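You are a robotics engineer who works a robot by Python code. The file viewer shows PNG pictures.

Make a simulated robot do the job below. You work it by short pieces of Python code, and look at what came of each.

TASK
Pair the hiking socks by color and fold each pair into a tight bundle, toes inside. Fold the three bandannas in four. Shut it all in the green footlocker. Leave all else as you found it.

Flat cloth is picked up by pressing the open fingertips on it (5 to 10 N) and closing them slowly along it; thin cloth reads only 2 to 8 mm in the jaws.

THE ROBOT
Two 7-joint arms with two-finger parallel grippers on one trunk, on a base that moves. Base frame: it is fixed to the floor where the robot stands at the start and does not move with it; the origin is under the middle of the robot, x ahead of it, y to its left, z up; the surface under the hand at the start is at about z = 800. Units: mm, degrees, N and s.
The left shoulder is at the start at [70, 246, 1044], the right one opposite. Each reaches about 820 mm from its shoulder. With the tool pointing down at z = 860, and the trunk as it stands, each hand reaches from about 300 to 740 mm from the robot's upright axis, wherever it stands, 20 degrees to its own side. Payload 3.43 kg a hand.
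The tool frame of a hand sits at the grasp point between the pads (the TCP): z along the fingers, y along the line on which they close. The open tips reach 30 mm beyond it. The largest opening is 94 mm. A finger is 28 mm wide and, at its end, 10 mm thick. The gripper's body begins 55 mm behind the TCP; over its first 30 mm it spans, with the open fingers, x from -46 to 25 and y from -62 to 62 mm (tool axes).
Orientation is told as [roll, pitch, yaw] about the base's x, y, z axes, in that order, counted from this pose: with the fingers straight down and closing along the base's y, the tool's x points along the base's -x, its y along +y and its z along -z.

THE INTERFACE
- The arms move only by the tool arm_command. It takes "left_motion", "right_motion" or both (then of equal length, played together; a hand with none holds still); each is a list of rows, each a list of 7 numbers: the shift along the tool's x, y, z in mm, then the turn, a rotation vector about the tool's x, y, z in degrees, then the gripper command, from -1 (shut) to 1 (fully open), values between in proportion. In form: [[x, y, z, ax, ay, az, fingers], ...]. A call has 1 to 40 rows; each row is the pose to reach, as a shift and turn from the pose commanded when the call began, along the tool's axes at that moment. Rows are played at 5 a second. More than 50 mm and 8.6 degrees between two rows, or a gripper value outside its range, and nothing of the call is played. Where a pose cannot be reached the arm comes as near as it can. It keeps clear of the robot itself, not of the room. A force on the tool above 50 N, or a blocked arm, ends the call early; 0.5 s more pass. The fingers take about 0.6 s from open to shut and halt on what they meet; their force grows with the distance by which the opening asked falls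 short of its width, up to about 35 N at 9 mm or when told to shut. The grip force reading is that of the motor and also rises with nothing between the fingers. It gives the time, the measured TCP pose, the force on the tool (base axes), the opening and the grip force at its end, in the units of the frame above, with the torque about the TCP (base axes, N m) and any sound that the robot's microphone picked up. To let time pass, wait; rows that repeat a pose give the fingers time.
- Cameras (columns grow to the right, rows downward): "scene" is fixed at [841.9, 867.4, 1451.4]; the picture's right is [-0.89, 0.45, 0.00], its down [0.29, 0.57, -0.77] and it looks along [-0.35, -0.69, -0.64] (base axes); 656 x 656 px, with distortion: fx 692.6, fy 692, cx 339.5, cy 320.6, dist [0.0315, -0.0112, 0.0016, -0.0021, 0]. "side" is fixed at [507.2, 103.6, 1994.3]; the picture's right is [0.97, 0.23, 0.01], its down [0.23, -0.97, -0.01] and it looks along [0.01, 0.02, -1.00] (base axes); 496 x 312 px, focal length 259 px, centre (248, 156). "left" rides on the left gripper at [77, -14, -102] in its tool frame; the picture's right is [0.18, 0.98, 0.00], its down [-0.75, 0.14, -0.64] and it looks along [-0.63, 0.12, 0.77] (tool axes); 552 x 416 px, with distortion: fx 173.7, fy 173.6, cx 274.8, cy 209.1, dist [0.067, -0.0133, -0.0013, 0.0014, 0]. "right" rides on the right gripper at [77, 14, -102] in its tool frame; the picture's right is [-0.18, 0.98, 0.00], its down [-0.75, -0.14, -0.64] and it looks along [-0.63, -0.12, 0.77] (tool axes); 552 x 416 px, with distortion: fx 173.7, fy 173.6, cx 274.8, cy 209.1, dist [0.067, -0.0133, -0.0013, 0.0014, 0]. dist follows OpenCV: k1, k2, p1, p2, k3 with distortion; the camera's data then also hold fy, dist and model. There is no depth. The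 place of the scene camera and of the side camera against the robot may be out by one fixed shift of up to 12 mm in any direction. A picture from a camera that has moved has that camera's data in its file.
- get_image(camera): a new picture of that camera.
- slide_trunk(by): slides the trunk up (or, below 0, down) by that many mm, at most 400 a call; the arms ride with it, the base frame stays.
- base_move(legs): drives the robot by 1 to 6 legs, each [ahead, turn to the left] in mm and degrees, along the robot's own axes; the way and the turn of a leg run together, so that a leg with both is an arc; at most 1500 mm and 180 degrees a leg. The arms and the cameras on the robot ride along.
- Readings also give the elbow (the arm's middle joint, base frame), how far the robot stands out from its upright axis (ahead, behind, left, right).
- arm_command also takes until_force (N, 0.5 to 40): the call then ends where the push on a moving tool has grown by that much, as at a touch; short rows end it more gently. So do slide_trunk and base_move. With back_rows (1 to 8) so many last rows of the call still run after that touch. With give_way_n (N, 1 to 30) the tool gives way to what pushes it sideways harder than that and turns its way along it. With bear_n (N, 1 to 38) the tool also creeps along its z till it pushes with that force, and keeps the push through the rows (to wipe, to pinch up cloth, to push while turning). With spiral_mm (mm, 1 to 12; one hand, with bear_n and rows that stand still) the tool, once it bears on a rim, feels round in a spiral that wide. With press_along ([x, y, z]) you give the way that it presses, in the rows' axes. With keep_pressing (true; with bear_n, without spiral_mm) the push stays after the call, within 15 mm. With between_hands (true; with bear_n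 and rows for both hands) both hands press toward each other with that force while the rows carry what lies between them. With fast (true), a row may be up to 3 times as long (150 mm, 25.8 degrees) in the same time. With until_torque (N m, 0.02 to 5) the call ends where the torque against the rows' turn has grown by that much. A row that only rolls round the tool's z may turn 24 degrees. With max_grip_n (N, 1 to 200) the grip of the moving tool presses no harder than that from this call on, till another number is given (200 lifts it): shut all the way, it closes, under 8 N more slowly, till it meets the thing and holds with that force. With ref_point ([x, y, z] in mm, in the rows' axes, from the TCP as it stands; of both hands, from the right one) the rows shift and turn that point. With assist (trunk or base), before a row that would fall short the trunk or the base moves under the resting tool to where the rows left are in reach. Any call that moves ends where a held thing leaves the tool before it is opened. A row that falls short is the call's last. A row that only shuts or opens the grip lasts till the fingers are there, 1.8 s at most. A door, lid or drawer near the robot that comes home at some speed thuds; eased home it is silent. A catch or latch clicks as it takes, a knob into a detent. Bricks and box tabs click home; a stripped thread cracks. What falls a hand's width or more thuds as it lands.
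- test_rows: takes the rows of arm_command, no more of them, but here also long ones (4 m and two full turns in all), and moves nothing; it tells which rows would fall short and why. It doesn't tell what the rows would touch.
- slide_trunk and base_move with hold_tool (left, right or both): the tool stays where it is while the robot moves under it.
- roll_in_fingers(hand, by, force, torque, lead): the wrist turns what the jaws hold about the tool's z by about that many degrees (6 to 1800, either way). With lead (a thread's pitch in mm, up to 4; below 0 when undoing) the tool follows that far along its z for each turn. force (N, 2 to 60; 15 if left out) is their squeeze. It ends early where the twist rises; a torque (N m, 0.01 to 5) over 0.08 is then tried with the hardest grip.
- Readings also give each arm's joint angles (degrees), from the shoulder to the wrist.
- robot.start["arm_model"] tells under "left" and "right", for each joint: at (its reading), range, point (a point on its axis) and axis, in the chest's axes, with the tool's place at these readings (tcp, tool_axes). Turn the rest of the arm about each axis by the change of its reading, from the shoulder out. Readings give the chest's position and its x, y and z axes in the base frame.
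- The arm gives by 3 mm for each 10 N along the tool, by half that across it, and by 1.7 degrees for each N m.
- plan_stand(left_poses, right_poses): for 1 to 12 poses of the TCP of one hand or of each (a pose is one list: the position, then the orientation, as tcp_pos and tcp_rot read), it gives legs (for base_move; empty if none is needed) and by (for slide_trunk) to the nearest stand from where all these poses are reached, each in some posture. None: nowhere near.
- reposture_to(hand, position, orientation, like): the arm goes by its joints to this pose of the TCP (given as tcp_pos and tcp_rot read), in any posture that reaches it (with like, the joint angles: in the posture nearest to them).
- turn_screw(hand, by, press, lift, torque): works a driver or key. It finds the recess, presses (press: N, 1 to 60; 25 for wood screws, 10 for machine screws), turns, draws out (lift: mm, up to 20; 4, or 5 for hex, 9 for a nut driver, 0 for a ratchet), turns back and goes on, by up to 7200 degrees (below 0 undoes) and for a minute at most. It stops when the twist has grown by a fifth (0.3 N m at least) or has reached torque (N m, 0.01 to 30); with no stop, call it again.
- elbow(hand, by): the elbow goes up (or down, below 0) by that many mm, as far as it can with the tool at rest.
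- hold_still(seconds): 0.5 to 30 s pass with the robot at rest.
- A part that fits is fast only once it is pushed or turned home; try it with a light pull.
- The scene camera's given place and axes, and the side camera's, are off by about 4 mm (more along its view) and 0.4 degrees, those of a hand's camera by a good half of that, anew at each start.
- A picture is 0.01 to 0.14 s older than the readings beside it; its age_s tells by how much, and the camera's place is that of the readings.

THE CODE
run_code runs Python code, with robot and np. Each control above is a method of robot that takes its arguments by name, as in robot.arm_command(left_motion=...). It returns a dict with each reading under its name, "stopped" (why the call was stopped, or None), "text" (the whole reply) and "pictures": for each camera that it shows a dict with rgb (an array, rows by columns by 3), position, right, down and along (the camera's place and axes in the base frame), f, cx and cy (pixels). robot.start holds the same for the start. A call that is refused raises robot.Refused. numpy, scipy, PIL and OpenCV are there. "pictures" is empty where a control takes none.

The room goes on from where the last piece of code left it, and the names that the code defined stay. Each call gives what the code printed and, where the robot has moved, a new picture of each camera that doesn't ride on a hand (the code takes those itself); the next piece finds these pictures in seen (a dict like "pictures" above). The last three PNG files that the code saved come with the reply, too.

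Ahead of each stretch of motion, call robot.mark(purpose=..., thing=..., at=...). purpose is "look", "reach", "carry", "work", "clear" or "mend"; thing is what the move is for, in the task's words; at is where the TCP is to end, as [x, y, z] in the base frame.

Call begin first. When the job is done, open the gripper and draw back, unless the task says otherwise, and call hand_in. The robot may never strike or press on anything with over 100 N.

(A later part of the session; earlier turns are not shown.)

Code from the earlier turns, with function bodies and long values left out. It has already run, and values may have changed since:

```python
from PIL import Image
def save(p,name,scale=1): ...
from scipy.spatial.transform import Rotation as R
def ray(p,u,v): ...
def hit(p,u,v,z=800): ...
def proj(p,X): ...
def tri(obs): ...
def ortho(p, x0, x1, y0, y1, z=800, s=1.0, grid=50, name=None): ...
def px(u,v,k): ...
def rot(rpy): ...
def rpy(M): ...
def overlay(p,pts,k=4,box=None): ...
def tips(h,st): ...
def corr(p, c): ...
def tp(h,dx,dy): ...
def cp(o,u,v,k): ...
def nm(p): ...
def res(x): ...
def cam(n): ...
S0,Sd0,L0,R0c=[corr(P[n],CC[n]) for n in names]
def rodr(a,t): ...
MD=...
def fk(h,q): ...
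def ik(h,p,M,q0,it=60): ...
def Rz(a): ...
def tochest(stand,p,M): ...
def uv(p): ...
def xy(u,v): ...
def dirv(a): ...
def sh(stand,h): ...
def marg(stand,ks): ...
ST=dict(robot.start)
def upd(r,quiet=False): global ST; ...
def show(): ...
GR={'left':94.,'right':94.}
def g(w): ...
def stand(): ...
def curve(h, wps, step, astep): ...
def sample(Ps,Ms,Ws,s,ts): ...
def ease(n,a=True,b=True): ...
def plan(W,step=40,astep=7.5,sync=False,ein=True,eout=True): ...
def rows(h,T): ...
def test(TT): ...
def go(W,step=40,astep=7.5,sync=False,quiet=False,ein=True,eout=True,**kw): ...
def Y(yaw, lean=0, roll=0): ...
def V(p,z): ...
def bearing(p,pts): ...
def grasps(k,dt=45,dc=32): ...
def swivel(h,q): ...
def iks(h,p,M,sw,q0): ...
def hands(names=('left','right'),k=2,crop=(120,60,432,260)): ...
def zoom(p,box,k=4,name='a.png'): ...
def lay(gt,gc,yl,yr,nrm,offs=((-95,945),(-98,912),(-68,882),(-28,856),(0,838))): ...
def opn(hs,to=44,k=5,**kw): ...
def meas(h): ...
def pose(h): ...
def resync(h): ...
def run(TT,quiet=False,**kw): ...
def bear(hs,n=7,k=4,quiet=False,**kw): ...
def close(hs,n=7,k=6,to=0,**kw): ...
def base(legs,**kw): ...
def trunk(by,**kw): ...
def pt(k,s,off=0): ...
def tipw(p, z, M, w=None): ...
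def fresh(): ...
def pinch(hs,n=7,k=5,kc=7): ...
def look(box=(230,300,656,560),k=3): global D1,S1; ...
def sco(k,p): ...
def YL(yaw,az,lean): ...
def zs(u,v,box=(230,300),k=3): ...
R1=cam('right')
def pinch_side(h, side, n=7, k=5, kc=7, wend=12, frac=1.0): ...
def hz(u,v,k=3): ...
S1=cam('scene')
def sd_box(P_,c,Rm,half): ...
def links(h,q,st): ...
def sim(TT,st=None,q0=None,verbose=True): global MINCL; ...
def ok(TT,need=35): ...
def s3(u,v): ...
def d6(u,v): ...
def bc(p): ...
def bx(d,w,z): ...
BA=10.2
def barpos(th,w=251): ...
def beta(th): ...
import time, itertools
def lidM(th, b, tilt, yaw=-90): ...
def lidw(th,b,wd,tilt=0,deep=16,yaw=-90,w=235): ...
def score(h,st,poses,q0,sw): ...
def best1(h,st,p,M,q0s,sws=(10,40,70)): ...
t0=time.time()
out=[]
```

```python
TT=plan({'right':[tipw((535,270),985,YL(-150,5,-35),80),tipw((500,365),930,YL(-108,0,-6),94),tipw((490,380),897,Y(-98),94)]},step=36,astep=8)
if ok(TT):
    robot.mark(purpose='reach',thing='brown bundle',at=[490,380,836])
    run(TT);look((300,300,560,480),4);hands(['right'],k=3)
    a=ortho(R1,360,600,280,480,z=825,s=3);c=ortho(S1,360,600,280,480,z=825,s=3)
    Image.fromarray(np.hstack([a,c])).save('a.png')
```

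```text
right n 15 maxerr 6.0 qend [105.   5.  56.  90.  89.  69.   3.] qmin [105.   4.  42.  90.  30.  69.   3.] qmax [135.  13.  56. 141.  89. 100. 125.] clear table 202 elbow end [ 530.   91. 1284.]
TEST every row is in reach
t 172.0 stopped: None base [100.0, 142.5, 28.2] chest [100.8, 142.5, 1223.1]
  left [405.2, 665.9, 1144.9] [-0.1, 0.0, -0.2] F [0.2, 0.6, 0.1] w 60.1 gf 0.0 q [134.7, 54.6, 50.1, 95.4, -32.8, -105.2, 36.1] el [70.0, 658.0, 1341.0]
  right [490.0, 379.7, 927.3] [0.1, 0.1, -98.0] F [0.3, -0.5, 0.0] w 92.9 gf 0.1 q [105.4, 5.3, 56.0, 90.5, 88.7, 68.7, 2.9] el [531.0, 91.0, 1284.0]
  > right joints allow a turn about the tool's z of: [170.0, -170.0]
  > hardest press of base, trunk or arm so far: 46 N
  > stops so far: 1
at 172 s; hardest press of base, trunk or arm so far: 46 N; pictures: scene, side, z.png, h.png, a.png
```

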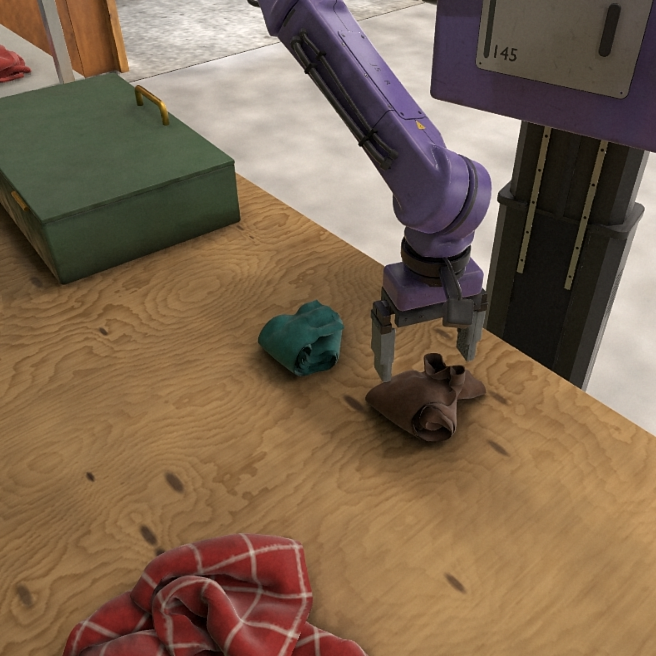

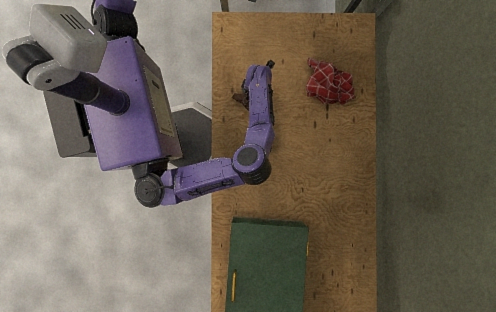

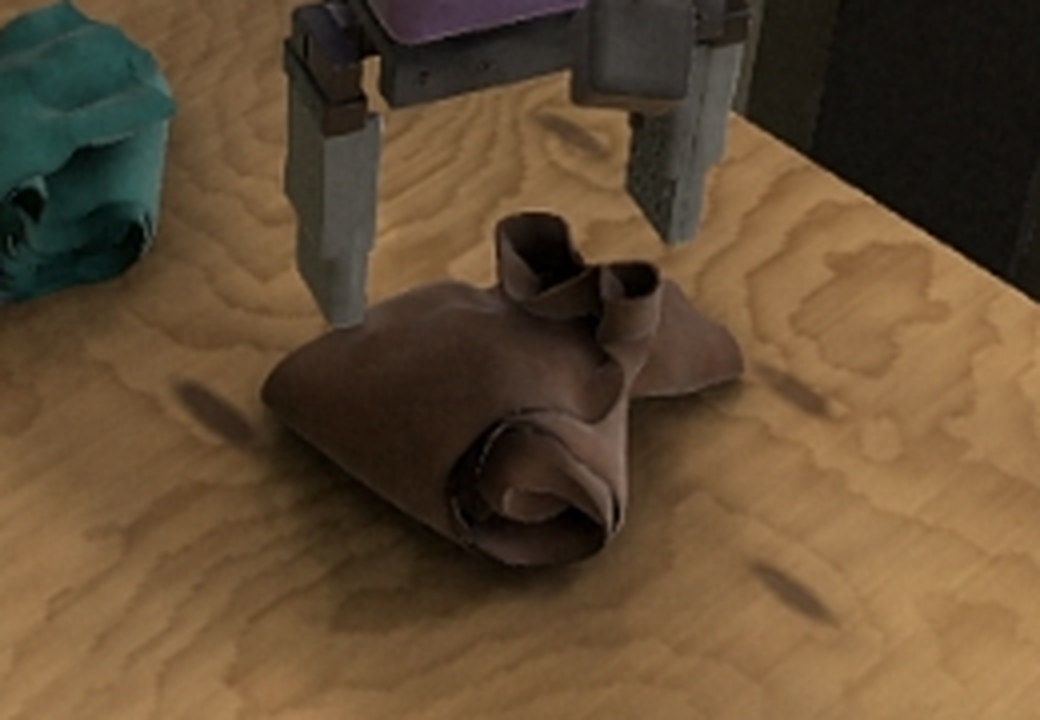

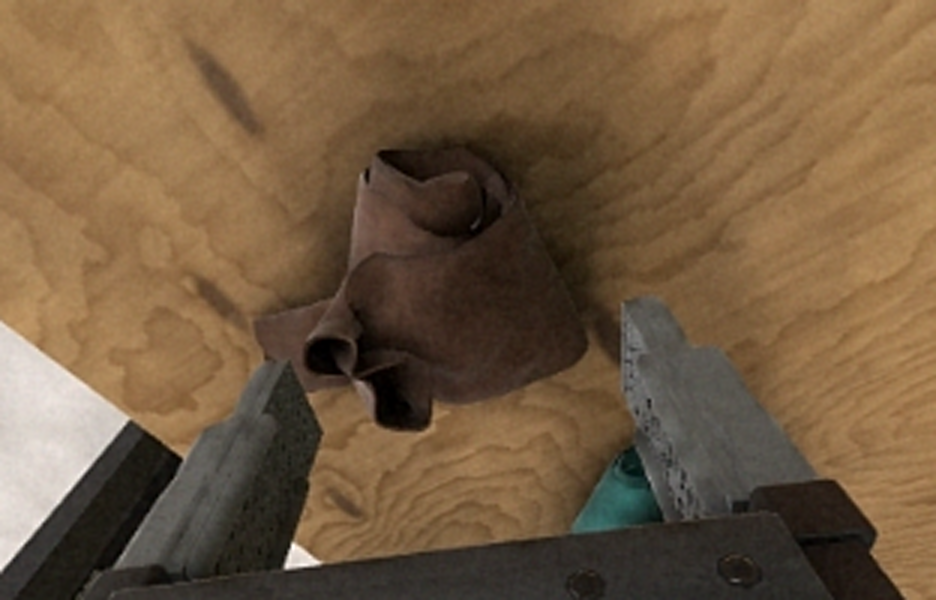

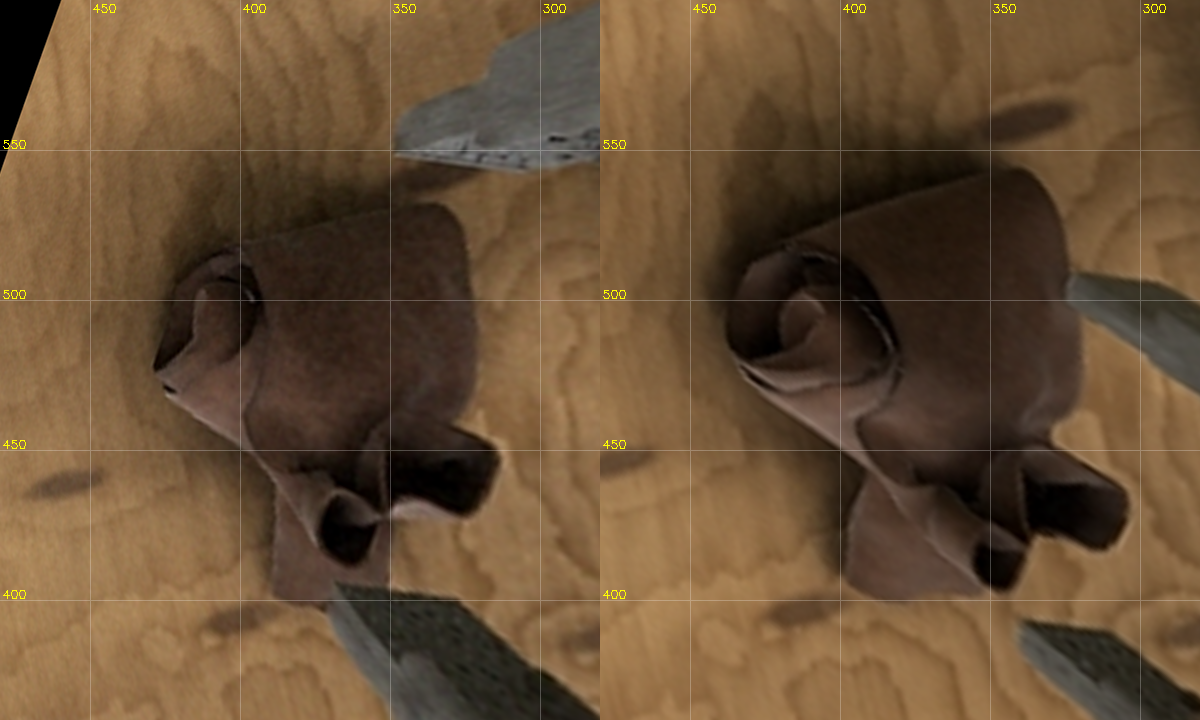

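```python
print(tri([(R1,*hz(330,355)),(S1,*cp((300,300),630,280,4))]),tri([(R1,*hz(400,405)),(S1,*cp((300,300),535,235,4))]))
Mb=Y(-93)
TT=plan({'right':[tipw((502,371),876,Mb,94),tipw((500,371),856,Mb,94),tipw((485,372),848,Mb,94),tipw((482,373),830,Mb,94),tipw((482,373),808,Mb,94)]},step=13)
if ok(TT):
    run(TT,until_force=12);look((300,300,560,480),4);hands(['right'],k=3)
```

```text
(array([445. , 385.3, 870.8]), [0.1, 0.1]) (array([461.7, 360.6, 875.3]), [1.0, 1.0])
right n 10 maxerr 0.2 qend [95.  2. 51. 85. 84. 61.  3.] qmin [95.  2. 51. 85. 84. 61. -3.] qmax [105.   6.  56.  90.  89.  68.   3.] clear table 113 elbow end [ 528.  108. 1230.]
TEST every row is in reach
!! off right [0.  0.4 4.7]
t 176.5 stopped: None base [100.0, 142.5, 28.2] chest [100.2, 142.0, 1223.5]
  left [404.7, 665.5, 1145.3] [-0.1, -0.1, -0.2] F [0.4, 0.7, -0.2] w 60.1 gf 0.1 q [134.7, 54.6, 50.1, 95.4, -32.8, -105.1, 36.1] el [70.0, 658.0, 1341.0]
  right [482.0, 373.4, 842.7] [-0.3, 0.1, -93.2] F [0.6, -0.5, 8.4] w 92.5 gf 0.1 q [95.6, 1.7, 50.9, 85.1, 85.2, 60.7, 2.3] el [528.0, 108.0, 1233.0]
  > right joints allow a turn about the tool's z of: [170.0, -170.0]
  > hardest press of base, trunk or arm so far: 46 N
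  > stops so far: 1
at 176 s; hardest press of base, trunk or arm so far: 46 N; pictures: scene, side, z.png, h.png
```

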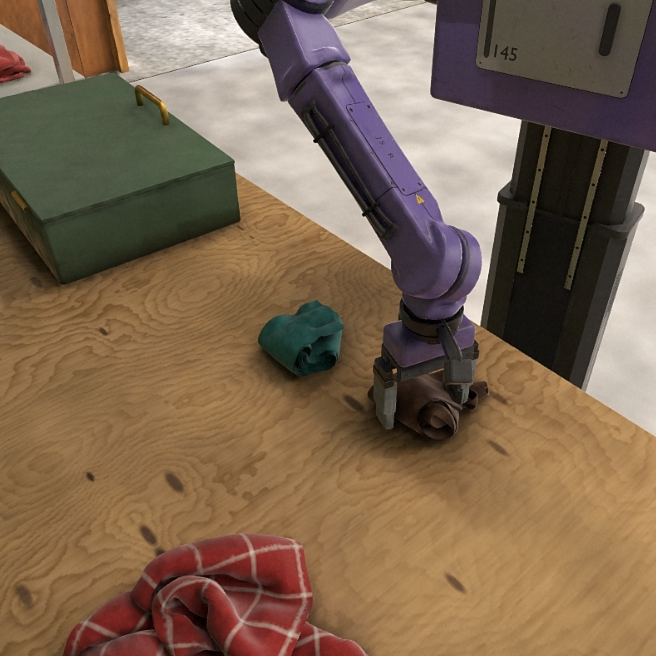

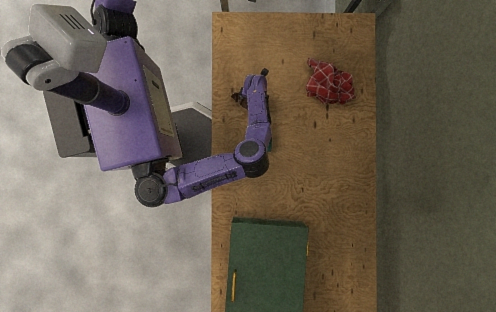

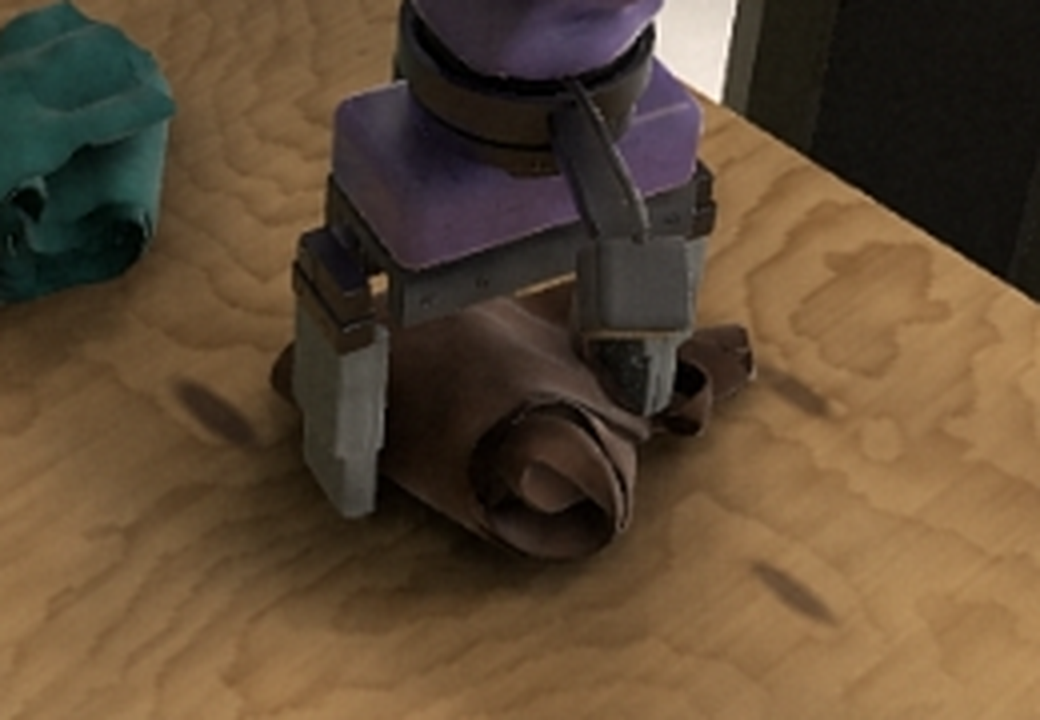

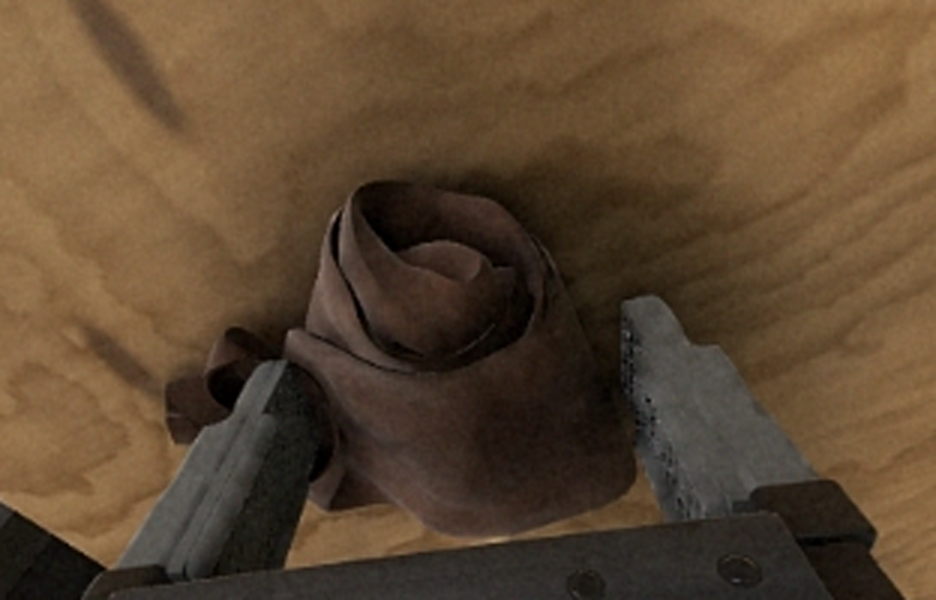

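```python
fresh()
close(['right'],5,k=6,to=42);look((300,300,560,480),4);hands(['right'],k=3)
```

```text
t 177.8 stopped: None base [100.0, 142.5, 28.2] chest [100.0, 142.3, 1223.3]
  left [404.6, 665.8, 1145.2] [-0.1, -0.1, -0.2] F [0.1, 0.7, 0.0] w 60.1 gf 0.0 q [134.7, 54.6, 50.1, 95.4, -32.8, -105.2, 36.1] el [70.0, 658.0, 1341.0]
  right [481.1, 373.2, 844.2] [-0.2, -0.2, -93.3] F [-1.6, 0.0, 6.4] w 42.1 gf 3.4 q [95.9, 1.6, 51.0, 85.3, 85.2, 61.1, 2.6] el [528.0, 108.0, 1235.0]
  > right joints allow a turn about the tool's z of: [170.0, -170.0]
  > hardest press of base, trunk or arm so far: 46 N
  > stops so far: 1
at 178 s; hardest press of base, trunk or arm so far: 46 N; pictures: scene, side, z.png, h.png
```

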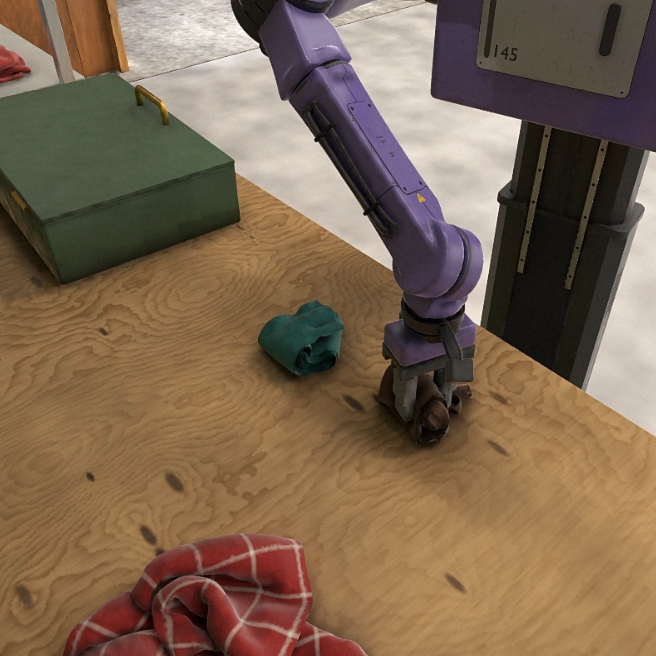

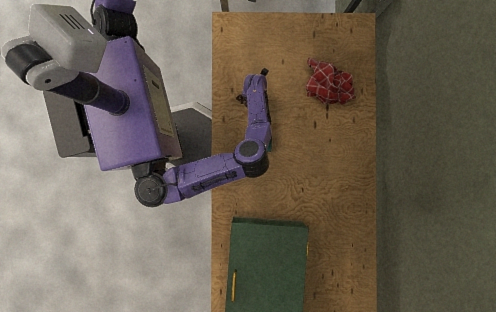

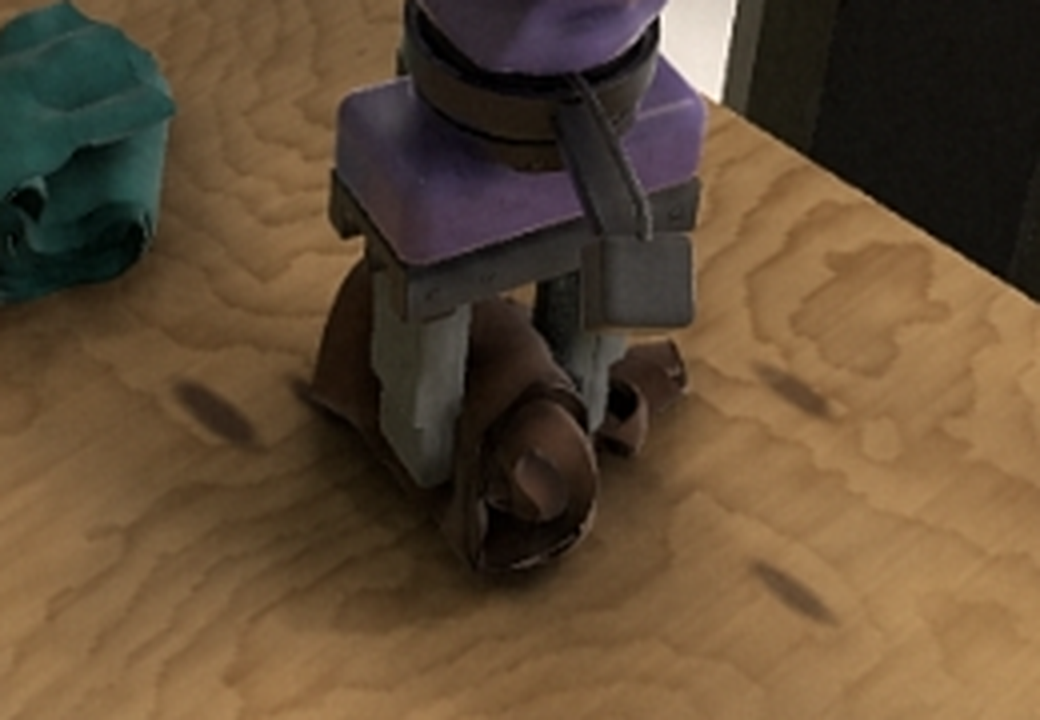

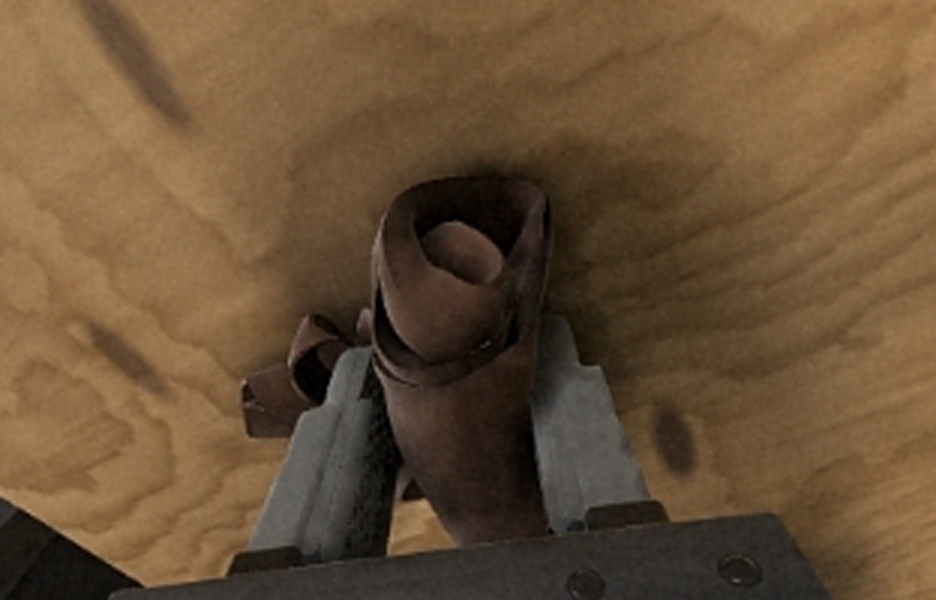

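```python
x0_,y0_,h0_,z0_=stand()
stB=(281,-38,-45,z0_)
def conv(p,M,a,b):
    # pose given in the world with the robot at stand a -> world pose with the robot at stand b, arm unchanged
    pc,Mc=tochest(a,p,M);B=Rz(b[2]);return B@pc+[b[0],b[1],b[3]],B@Mc
pg,Mg,_=lidw(0,40,30,25)
ppre=pg-60*Mg[:,2]+[0,0,70]
pl,Ml=conv(ppre,Mg,stB,stand());print(pl,rpy(Ml))
pr,Mr=pose('right')
W={'right':[(pr+[0,0,45],None,37),([500,290,980],Y(-93),37),([520,90,1045],Y(-85),37),([500,-70,1060],Y(-75),37)],
   'left':[([420,620,1140],Y(-2),50),(pl,Ml,32)]}
TT=plan(W,step=34)
q=sim(TT);test(TT)
poses=[(ppre,Mg,0),(pg-50*Mg[:,2],Mg,0)]+[lidw(t,40+64*min(1,t/100),10,25) for t in range(0,111,5)]
T=(np.array([a[0] for a in poses]),np.array([a[1] for a in poses]),np.zeros(len(poses)))
sim({'left':T},stB,q);
```

```text
[ 493.6  290.4 1071.4] [ 42.8 -18.9 -23.3]
right n 18 maxerr 30.7 qend [ 63. 119. 118. 141.  74. 103. -85.] qmin [ 63.   2.  20.  87.  52.  62. -85.] qmax [161. 119. 118. 141.  89. 123.   2.] clear table 133 elbow end [ 318. -323. 1289.]
left n 18 maxerr 0.3 qend [140. -14.  60. 110. -64. -83.  95.] qmin [ 133.  -14.   50.   96.  -64. -104.   37.] qmax [140.  54.  60. 114. -33. -80.  95.] clear postL 48 elbow end [ 257.  399. 1423.]
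TEST right hand would fall short: row 14, 15, 16, 17, 18 (row 14: joint 1, 4 at its end (1 is at the shoulder); short by 6.0 mm and 0.0 degrees; the last pose is in reach with the trunk moved by -100.0 mm; with assist the robot looks for a place from which the rows are in reach)
left n 25 maxerr 0.3 qend [108.  29.  70.  32. -25. -96.  -4.] qmin [108. -20.  46.  32. -80. -96.  -4.] qmax [140.  40.  70. 111. -25. -74. 102.] clear handle 65 elbow end [ 769.  -10. 1297.]
at 178 s; hardest press of base, trunk or arm so far: 46 N; pictures: scene, side
```

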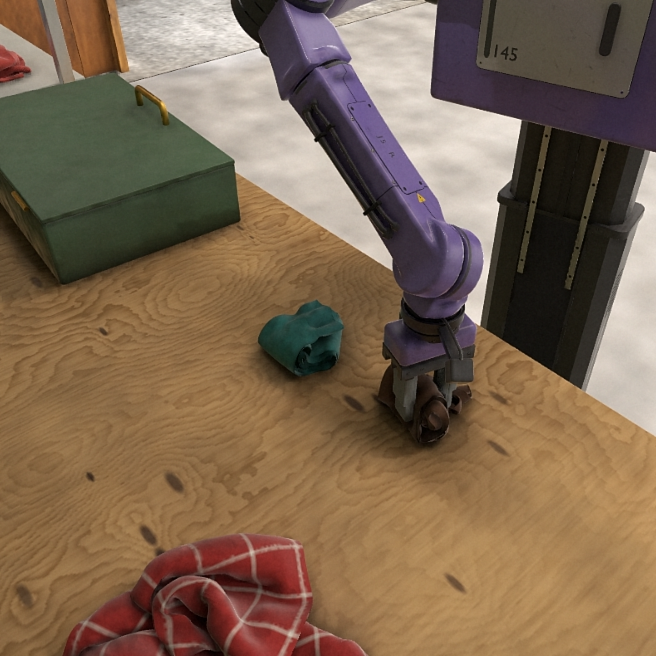

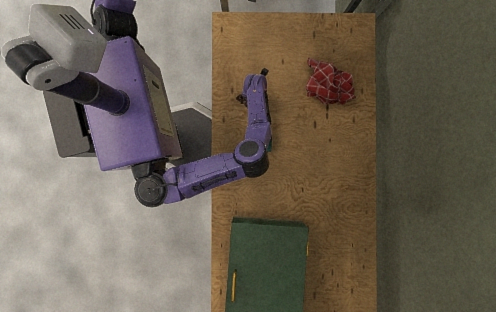

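```python
W={'right':[(pr+[0,0,45],None,37),([520,300,970],Y(-93),37),([585,110,1035],Y(-85),37),([590,-90,1050],Y(-75),37)],
   'left':[([425,620,1140],Y(-2),50),(pl,Ml,32)]}
TT=plan(W,step=32)
if ok(TT):
    robot.mark(purpose='carry',thing='brown bundle',at=[590,-90,1050])
    run(TT);hands(['right'],k=3);look((0,0,400,300),3)
```

```text
right n 20 maxerr 0.4 qend [ 140.  116.   53.  131.   25.  142. -112.] qmin [  98.    2.   14.   87.   25.   62. -112.] qmax [167. 116.  54. 132.  89. 142.   2.] clear table 132 elbow end [ 357. -306. 1131.]
left n 20 maxerr 0.5 qend [140. -14.  60. 110. -64. -83.  95.] qmin [ 132.  -14.   50.   96.  -64. -104.   37.] qmax [140.  54.  60. 113. -33. -80.  95.] clear postL 47 elbow end [ 257.  399. 1423.]
TEST every row is in reach
t 182.2 stopped: None base [100.0, 142.5, 28.2] chest [100.9, 141.6, 1222.7]
  left [493.9, 289.8, 1071.7] [42.6, -18.9, -23.3] F [0.0, 0.4, -0.1] w 32.0 gf 0.1 q [140.0, -13.8, 59.7, 109.8, -63.9, -82.8, 94.3] el [256.0, 399.0, 1424.0]
  right [591.8, -90.6, 1048.2] [0.1, 0.4, -74.9] F [0.2, 0.1, -0.8] w 37.4 gf 0.8 q [137.4, 115.5, 54.6, 130.6, 28.4, 139.0, -110.3] el [357.0, -308.0, 1136.0]
  > left joints allow a turn about the tool's z of: [290.0, -10.0]
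  > right joints allow a turn about the tool's z of: [300.0, -70.0]
  > hardest press of base, trunk or arm so far: 46 N
  > stops so far: 1
at 183 s; hardest press of base, trunk or arm so far: 46 N; pictures: scene, side, h.png, z.png
```

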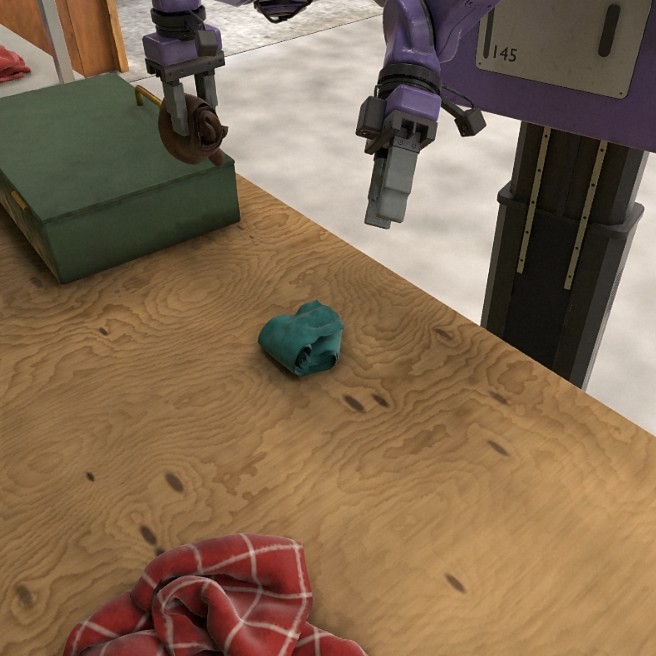

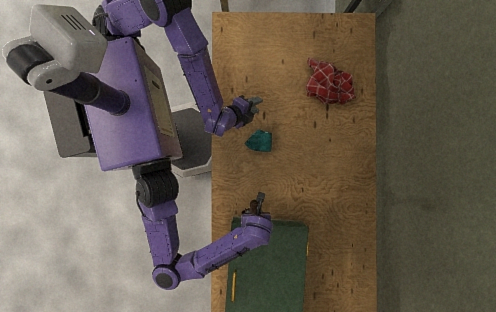

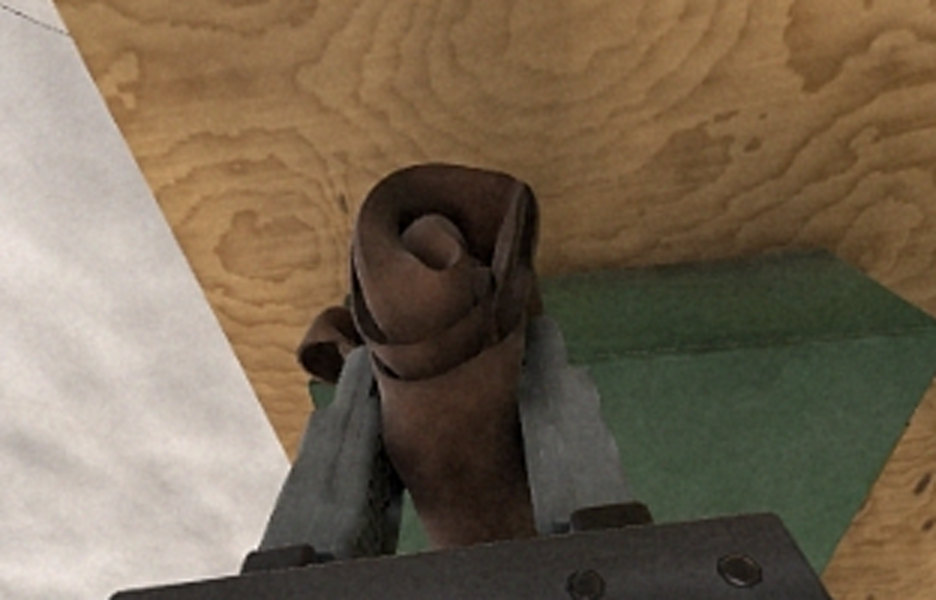

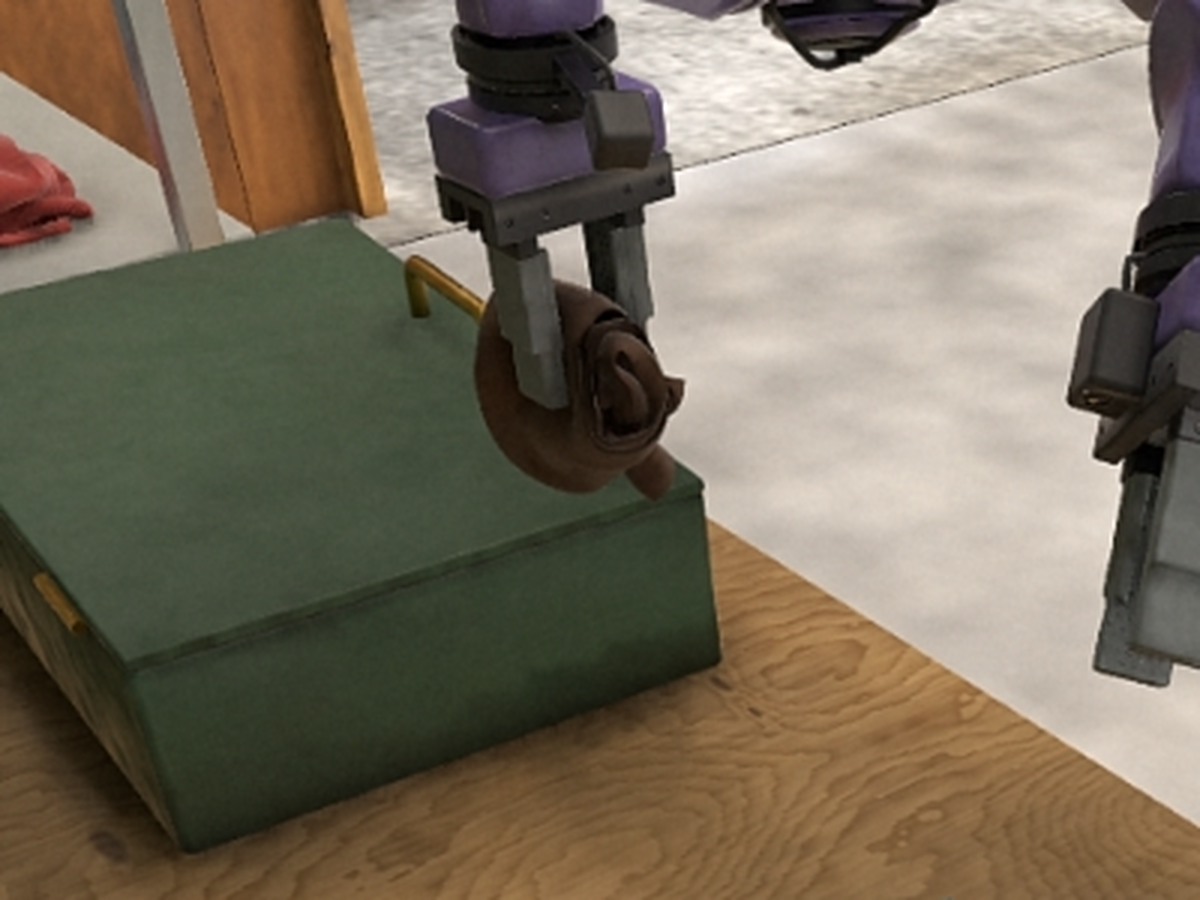

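```python
robot.mark(purpose='carry',thing='brown bundle',at=[200,-573,1048])
upd(robot.arm_command(right_motion=[[0,0,0,0,0,0,-1]],max_grip_n=6));GR['right']=0
robot.mark(purpose='reach',thing='handle of the footlocker',at=list(ppre))
base([[0,-73],[255,0]]);print(stand())
L1=cam('left');R1=cam('right');save(L1,'a.png',2);save(R1,'b.png',2)
```

```text
t 184.2 stopped: None base [100.0, 142.5, 28.2] chest [101.1, 142.1, 1222.7]
  left [494.3, 290.0, 1071.5] [42.5, -18.9, -23.4] F [0.5, 1.1, -0.6] w 32.0 gf 0.0 q [140.0, -13.7, 59.7, 109.8, -64.0, -82.7, 94.2] el [257.0, 399.0, 1424.0]
  right [592.2, -91.3, 1048.9] [0.2, 0.0, -75.0] F [0.7, -0.2, -1.3] w 23.8 gf 5.5 q [137.1, 115.4, 55.0, 130.7, 28.1, 139.1, -110.3] el [357.0, -309.0, 1136.0]
  > right joints allow a turn about the tool's z of: [300.0, -70.0]
  > hardest press of base, trunk or arm so far: 46 N
  > stops so far: 1
t 190.1 stopped: None base [286.0, -27.2, -43.7] chest [279.9, -27.8, 1222.8]
  left [543.7, -356.0, 1072.3] [42.9, -19.0, -95.3] F [0.8, 0.2, -0.3] w 32.0 gf 0.1 q [134.4, -10.9, 62.0, 109.7, -66.1, -89.8, 97.1] el [598.0, -102.0, 1408.0]
  right [211.3, -567.4, 1049.2] [0.3, 0.1, -146.7] F [-0.3, -0.2, -0.6] w 23.4 gf 4.3 q [136.9, 115.5, 55.0, 130.7, 28.1, 139.0, -110.3] el [-67.0, -413.0, 1136.0]
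  > hardest press of base, trunk or arm so far: 46 N
  > stops so far: 1
(279.9, -27.8, np.float64(-43.662881976047274), 1222.8)
at 190 s; hardest press of base, trunk or arm so far: 46 N; pictures: scene, side, a.png, b.png
```

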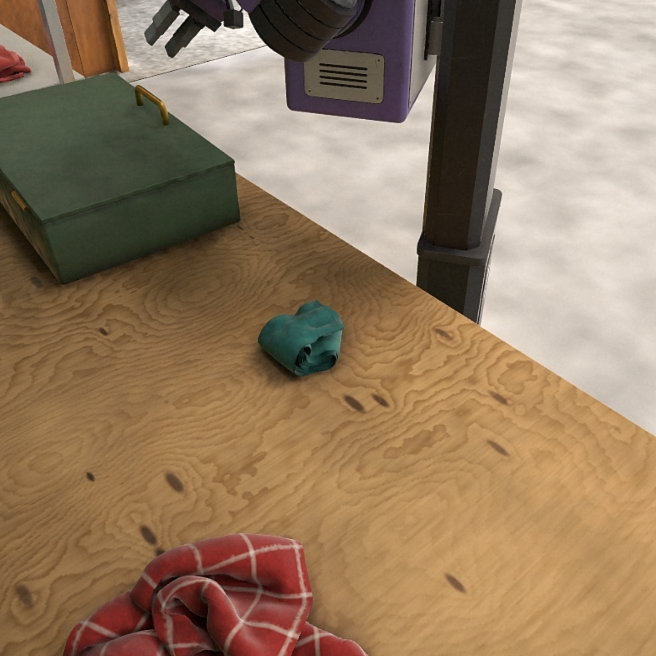

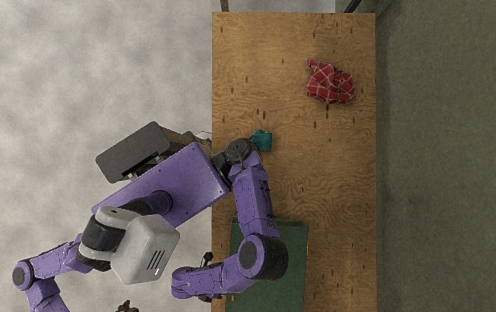

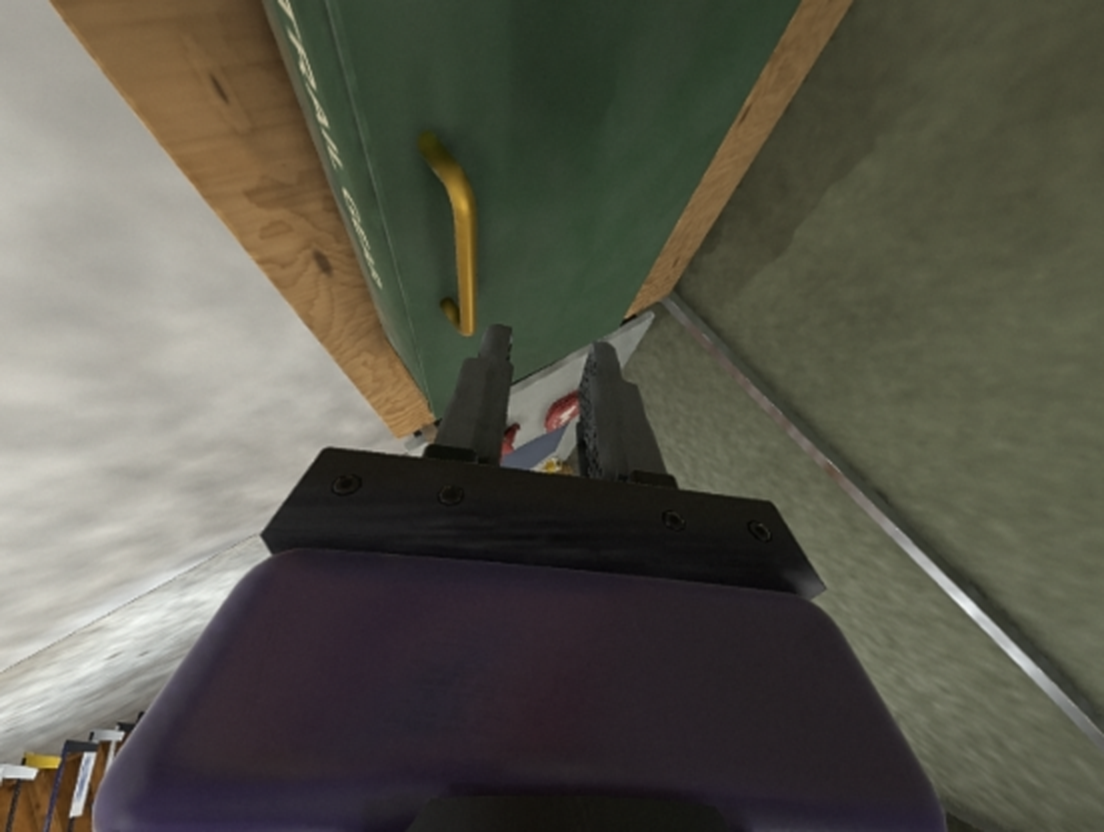

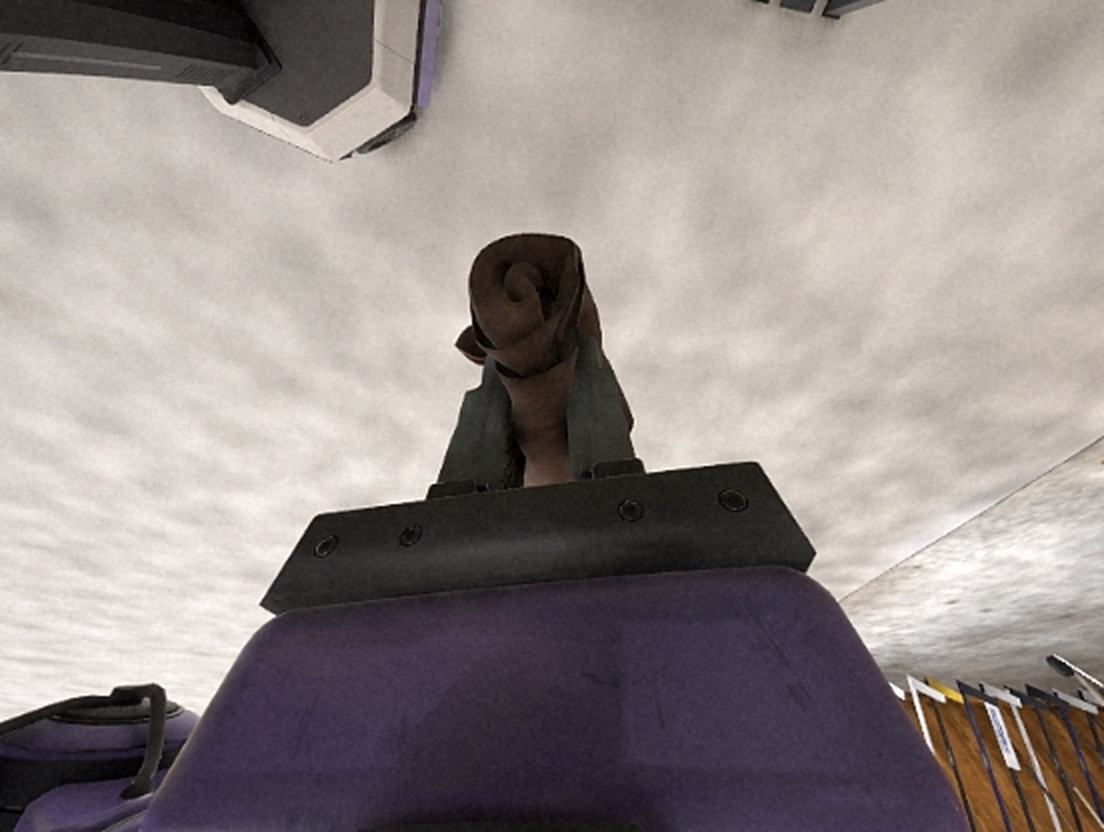

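```python
S1=cam('scene')
pts=[barpos(0,w) for w in (205,235,265,300)]+[bx(27,196,915),bx(27,307,915),bx(0,250,915),bx(0,492,915),bx(318,492,915)]
a=overlay(L1,pts,4,(150,20,370,240));b=overlay(S1,tips('left',ST)+pts,6,(110,0,230,147))[:880]
Image.fromarray(np.hstack([a,b])).save('a.png')
print(bc(tri([(L1,*px(428,143,2)),(S0,*s3(497,222))])[0]),bc(tri([(L1,*px(447,305,2)),(S0,*s3(421,163))])[0]),bc(tri([(L1,*px(467,328,2)),(S0,*s3(415,112))])[0]),bc(tri([(L1,*px(463,200,2)),(S0,*s3(487,160))])[0]))
print('bar dia',np.linalg.norm(hit(L1,*px(455,250,2),950)-hit(L1,*px(477,250,2),950)))
```

```text
[ 28.  192.4 917.2] [ 26.1 303.9 917.6] [ 25.7 295.8 951.6] [ 25.9 196.5 953.8]
bar dia 15.000416315524262
at 190 s; hardest press of base, trunk or arm so far: 46 N; pictures: a.png
```

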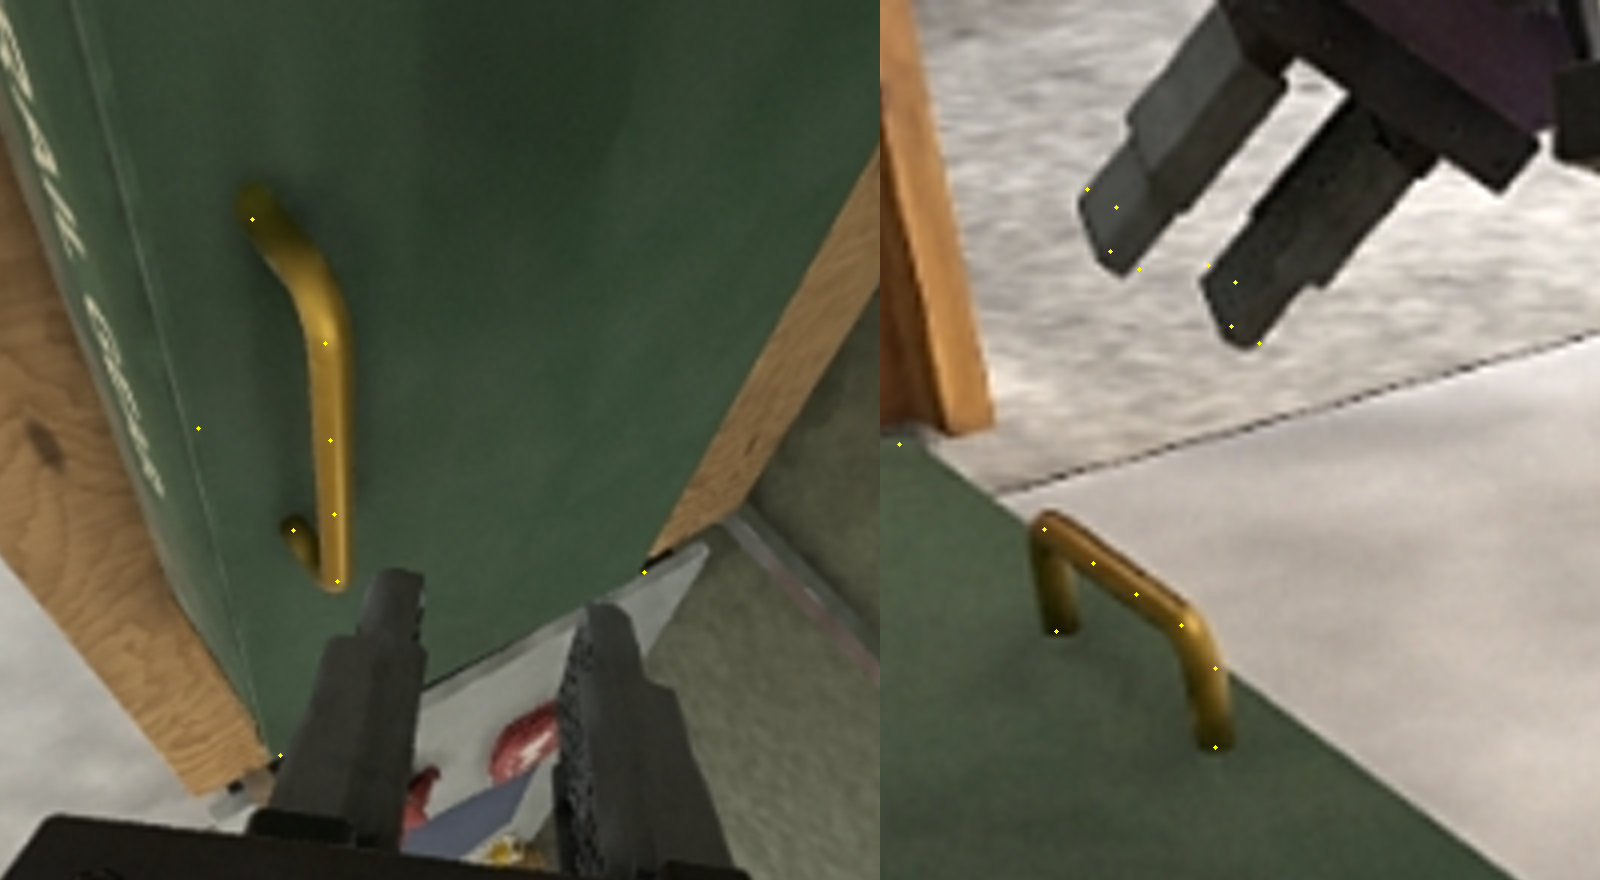

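```python
BAR=np.array([26.5,951.5]);HG=np.array([321.,907.])
pg,Mg,_=lidw(0,48,26,25,deep=14,w=245)
TT=plan({'left':[(pg-55*Mg[:,2]+[0,0,8],Mg,28),(pg-22*Mg[:,2],Mg,26),(pg,Mg,26)]},step=26)
if ok(TT):
    robot.mark(purpose='reach',thing='handle of the footlocker',at=list(pg))
    run(TT);hands(['left'],k=3);look((60,20,260,180),6)
```

```text
left n 7 maxerr 0.4 qend [109. -18.  52.  93. -83. -99. 100.] qmin [ 109.  -20.   52.   93.  -83. -104.   98.] qmax [134. -14.  61. 108. -67. -90. 104.] clear handle 67 elbow end [ 611. -158. 1293.]
TEST every row is in reach
t 192.8 stopped: None base [286.0, -27.2, -43.6] chest [281.8, -29.9, 1225.6]
  left [575.7, -401.5, 959.9] [50.8, -16.3, -98.7] F [0.2, -0.5, -0.4] w 26.3 gf 0.1 q [92.7, -8.6, 63.6, 92.5, -91.0, -118.1, 101.2] el [659.0, -145.0, 1226.0]
  right [213.1, -569.2, 1048.1] [0.2, 0.0, -146.7] F [-0.3, -0.4, -1.0] w 23.4 gf 4.0 q [137.0, 115.7, 54.5, 130.7, 28.0, 138.5, -110.1] el [-67.0, -412.0, 1138.0]
  > left joints allow a turn about the tool's z of: [270.0, -70.0]
  > hardest press of base, trunk or arm so far: 46 N
  > stops so far: 1
at 193 s; hardest press of base, trunk or arm so far: 46 N; pictures: scene, side, h.png, z.png
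```

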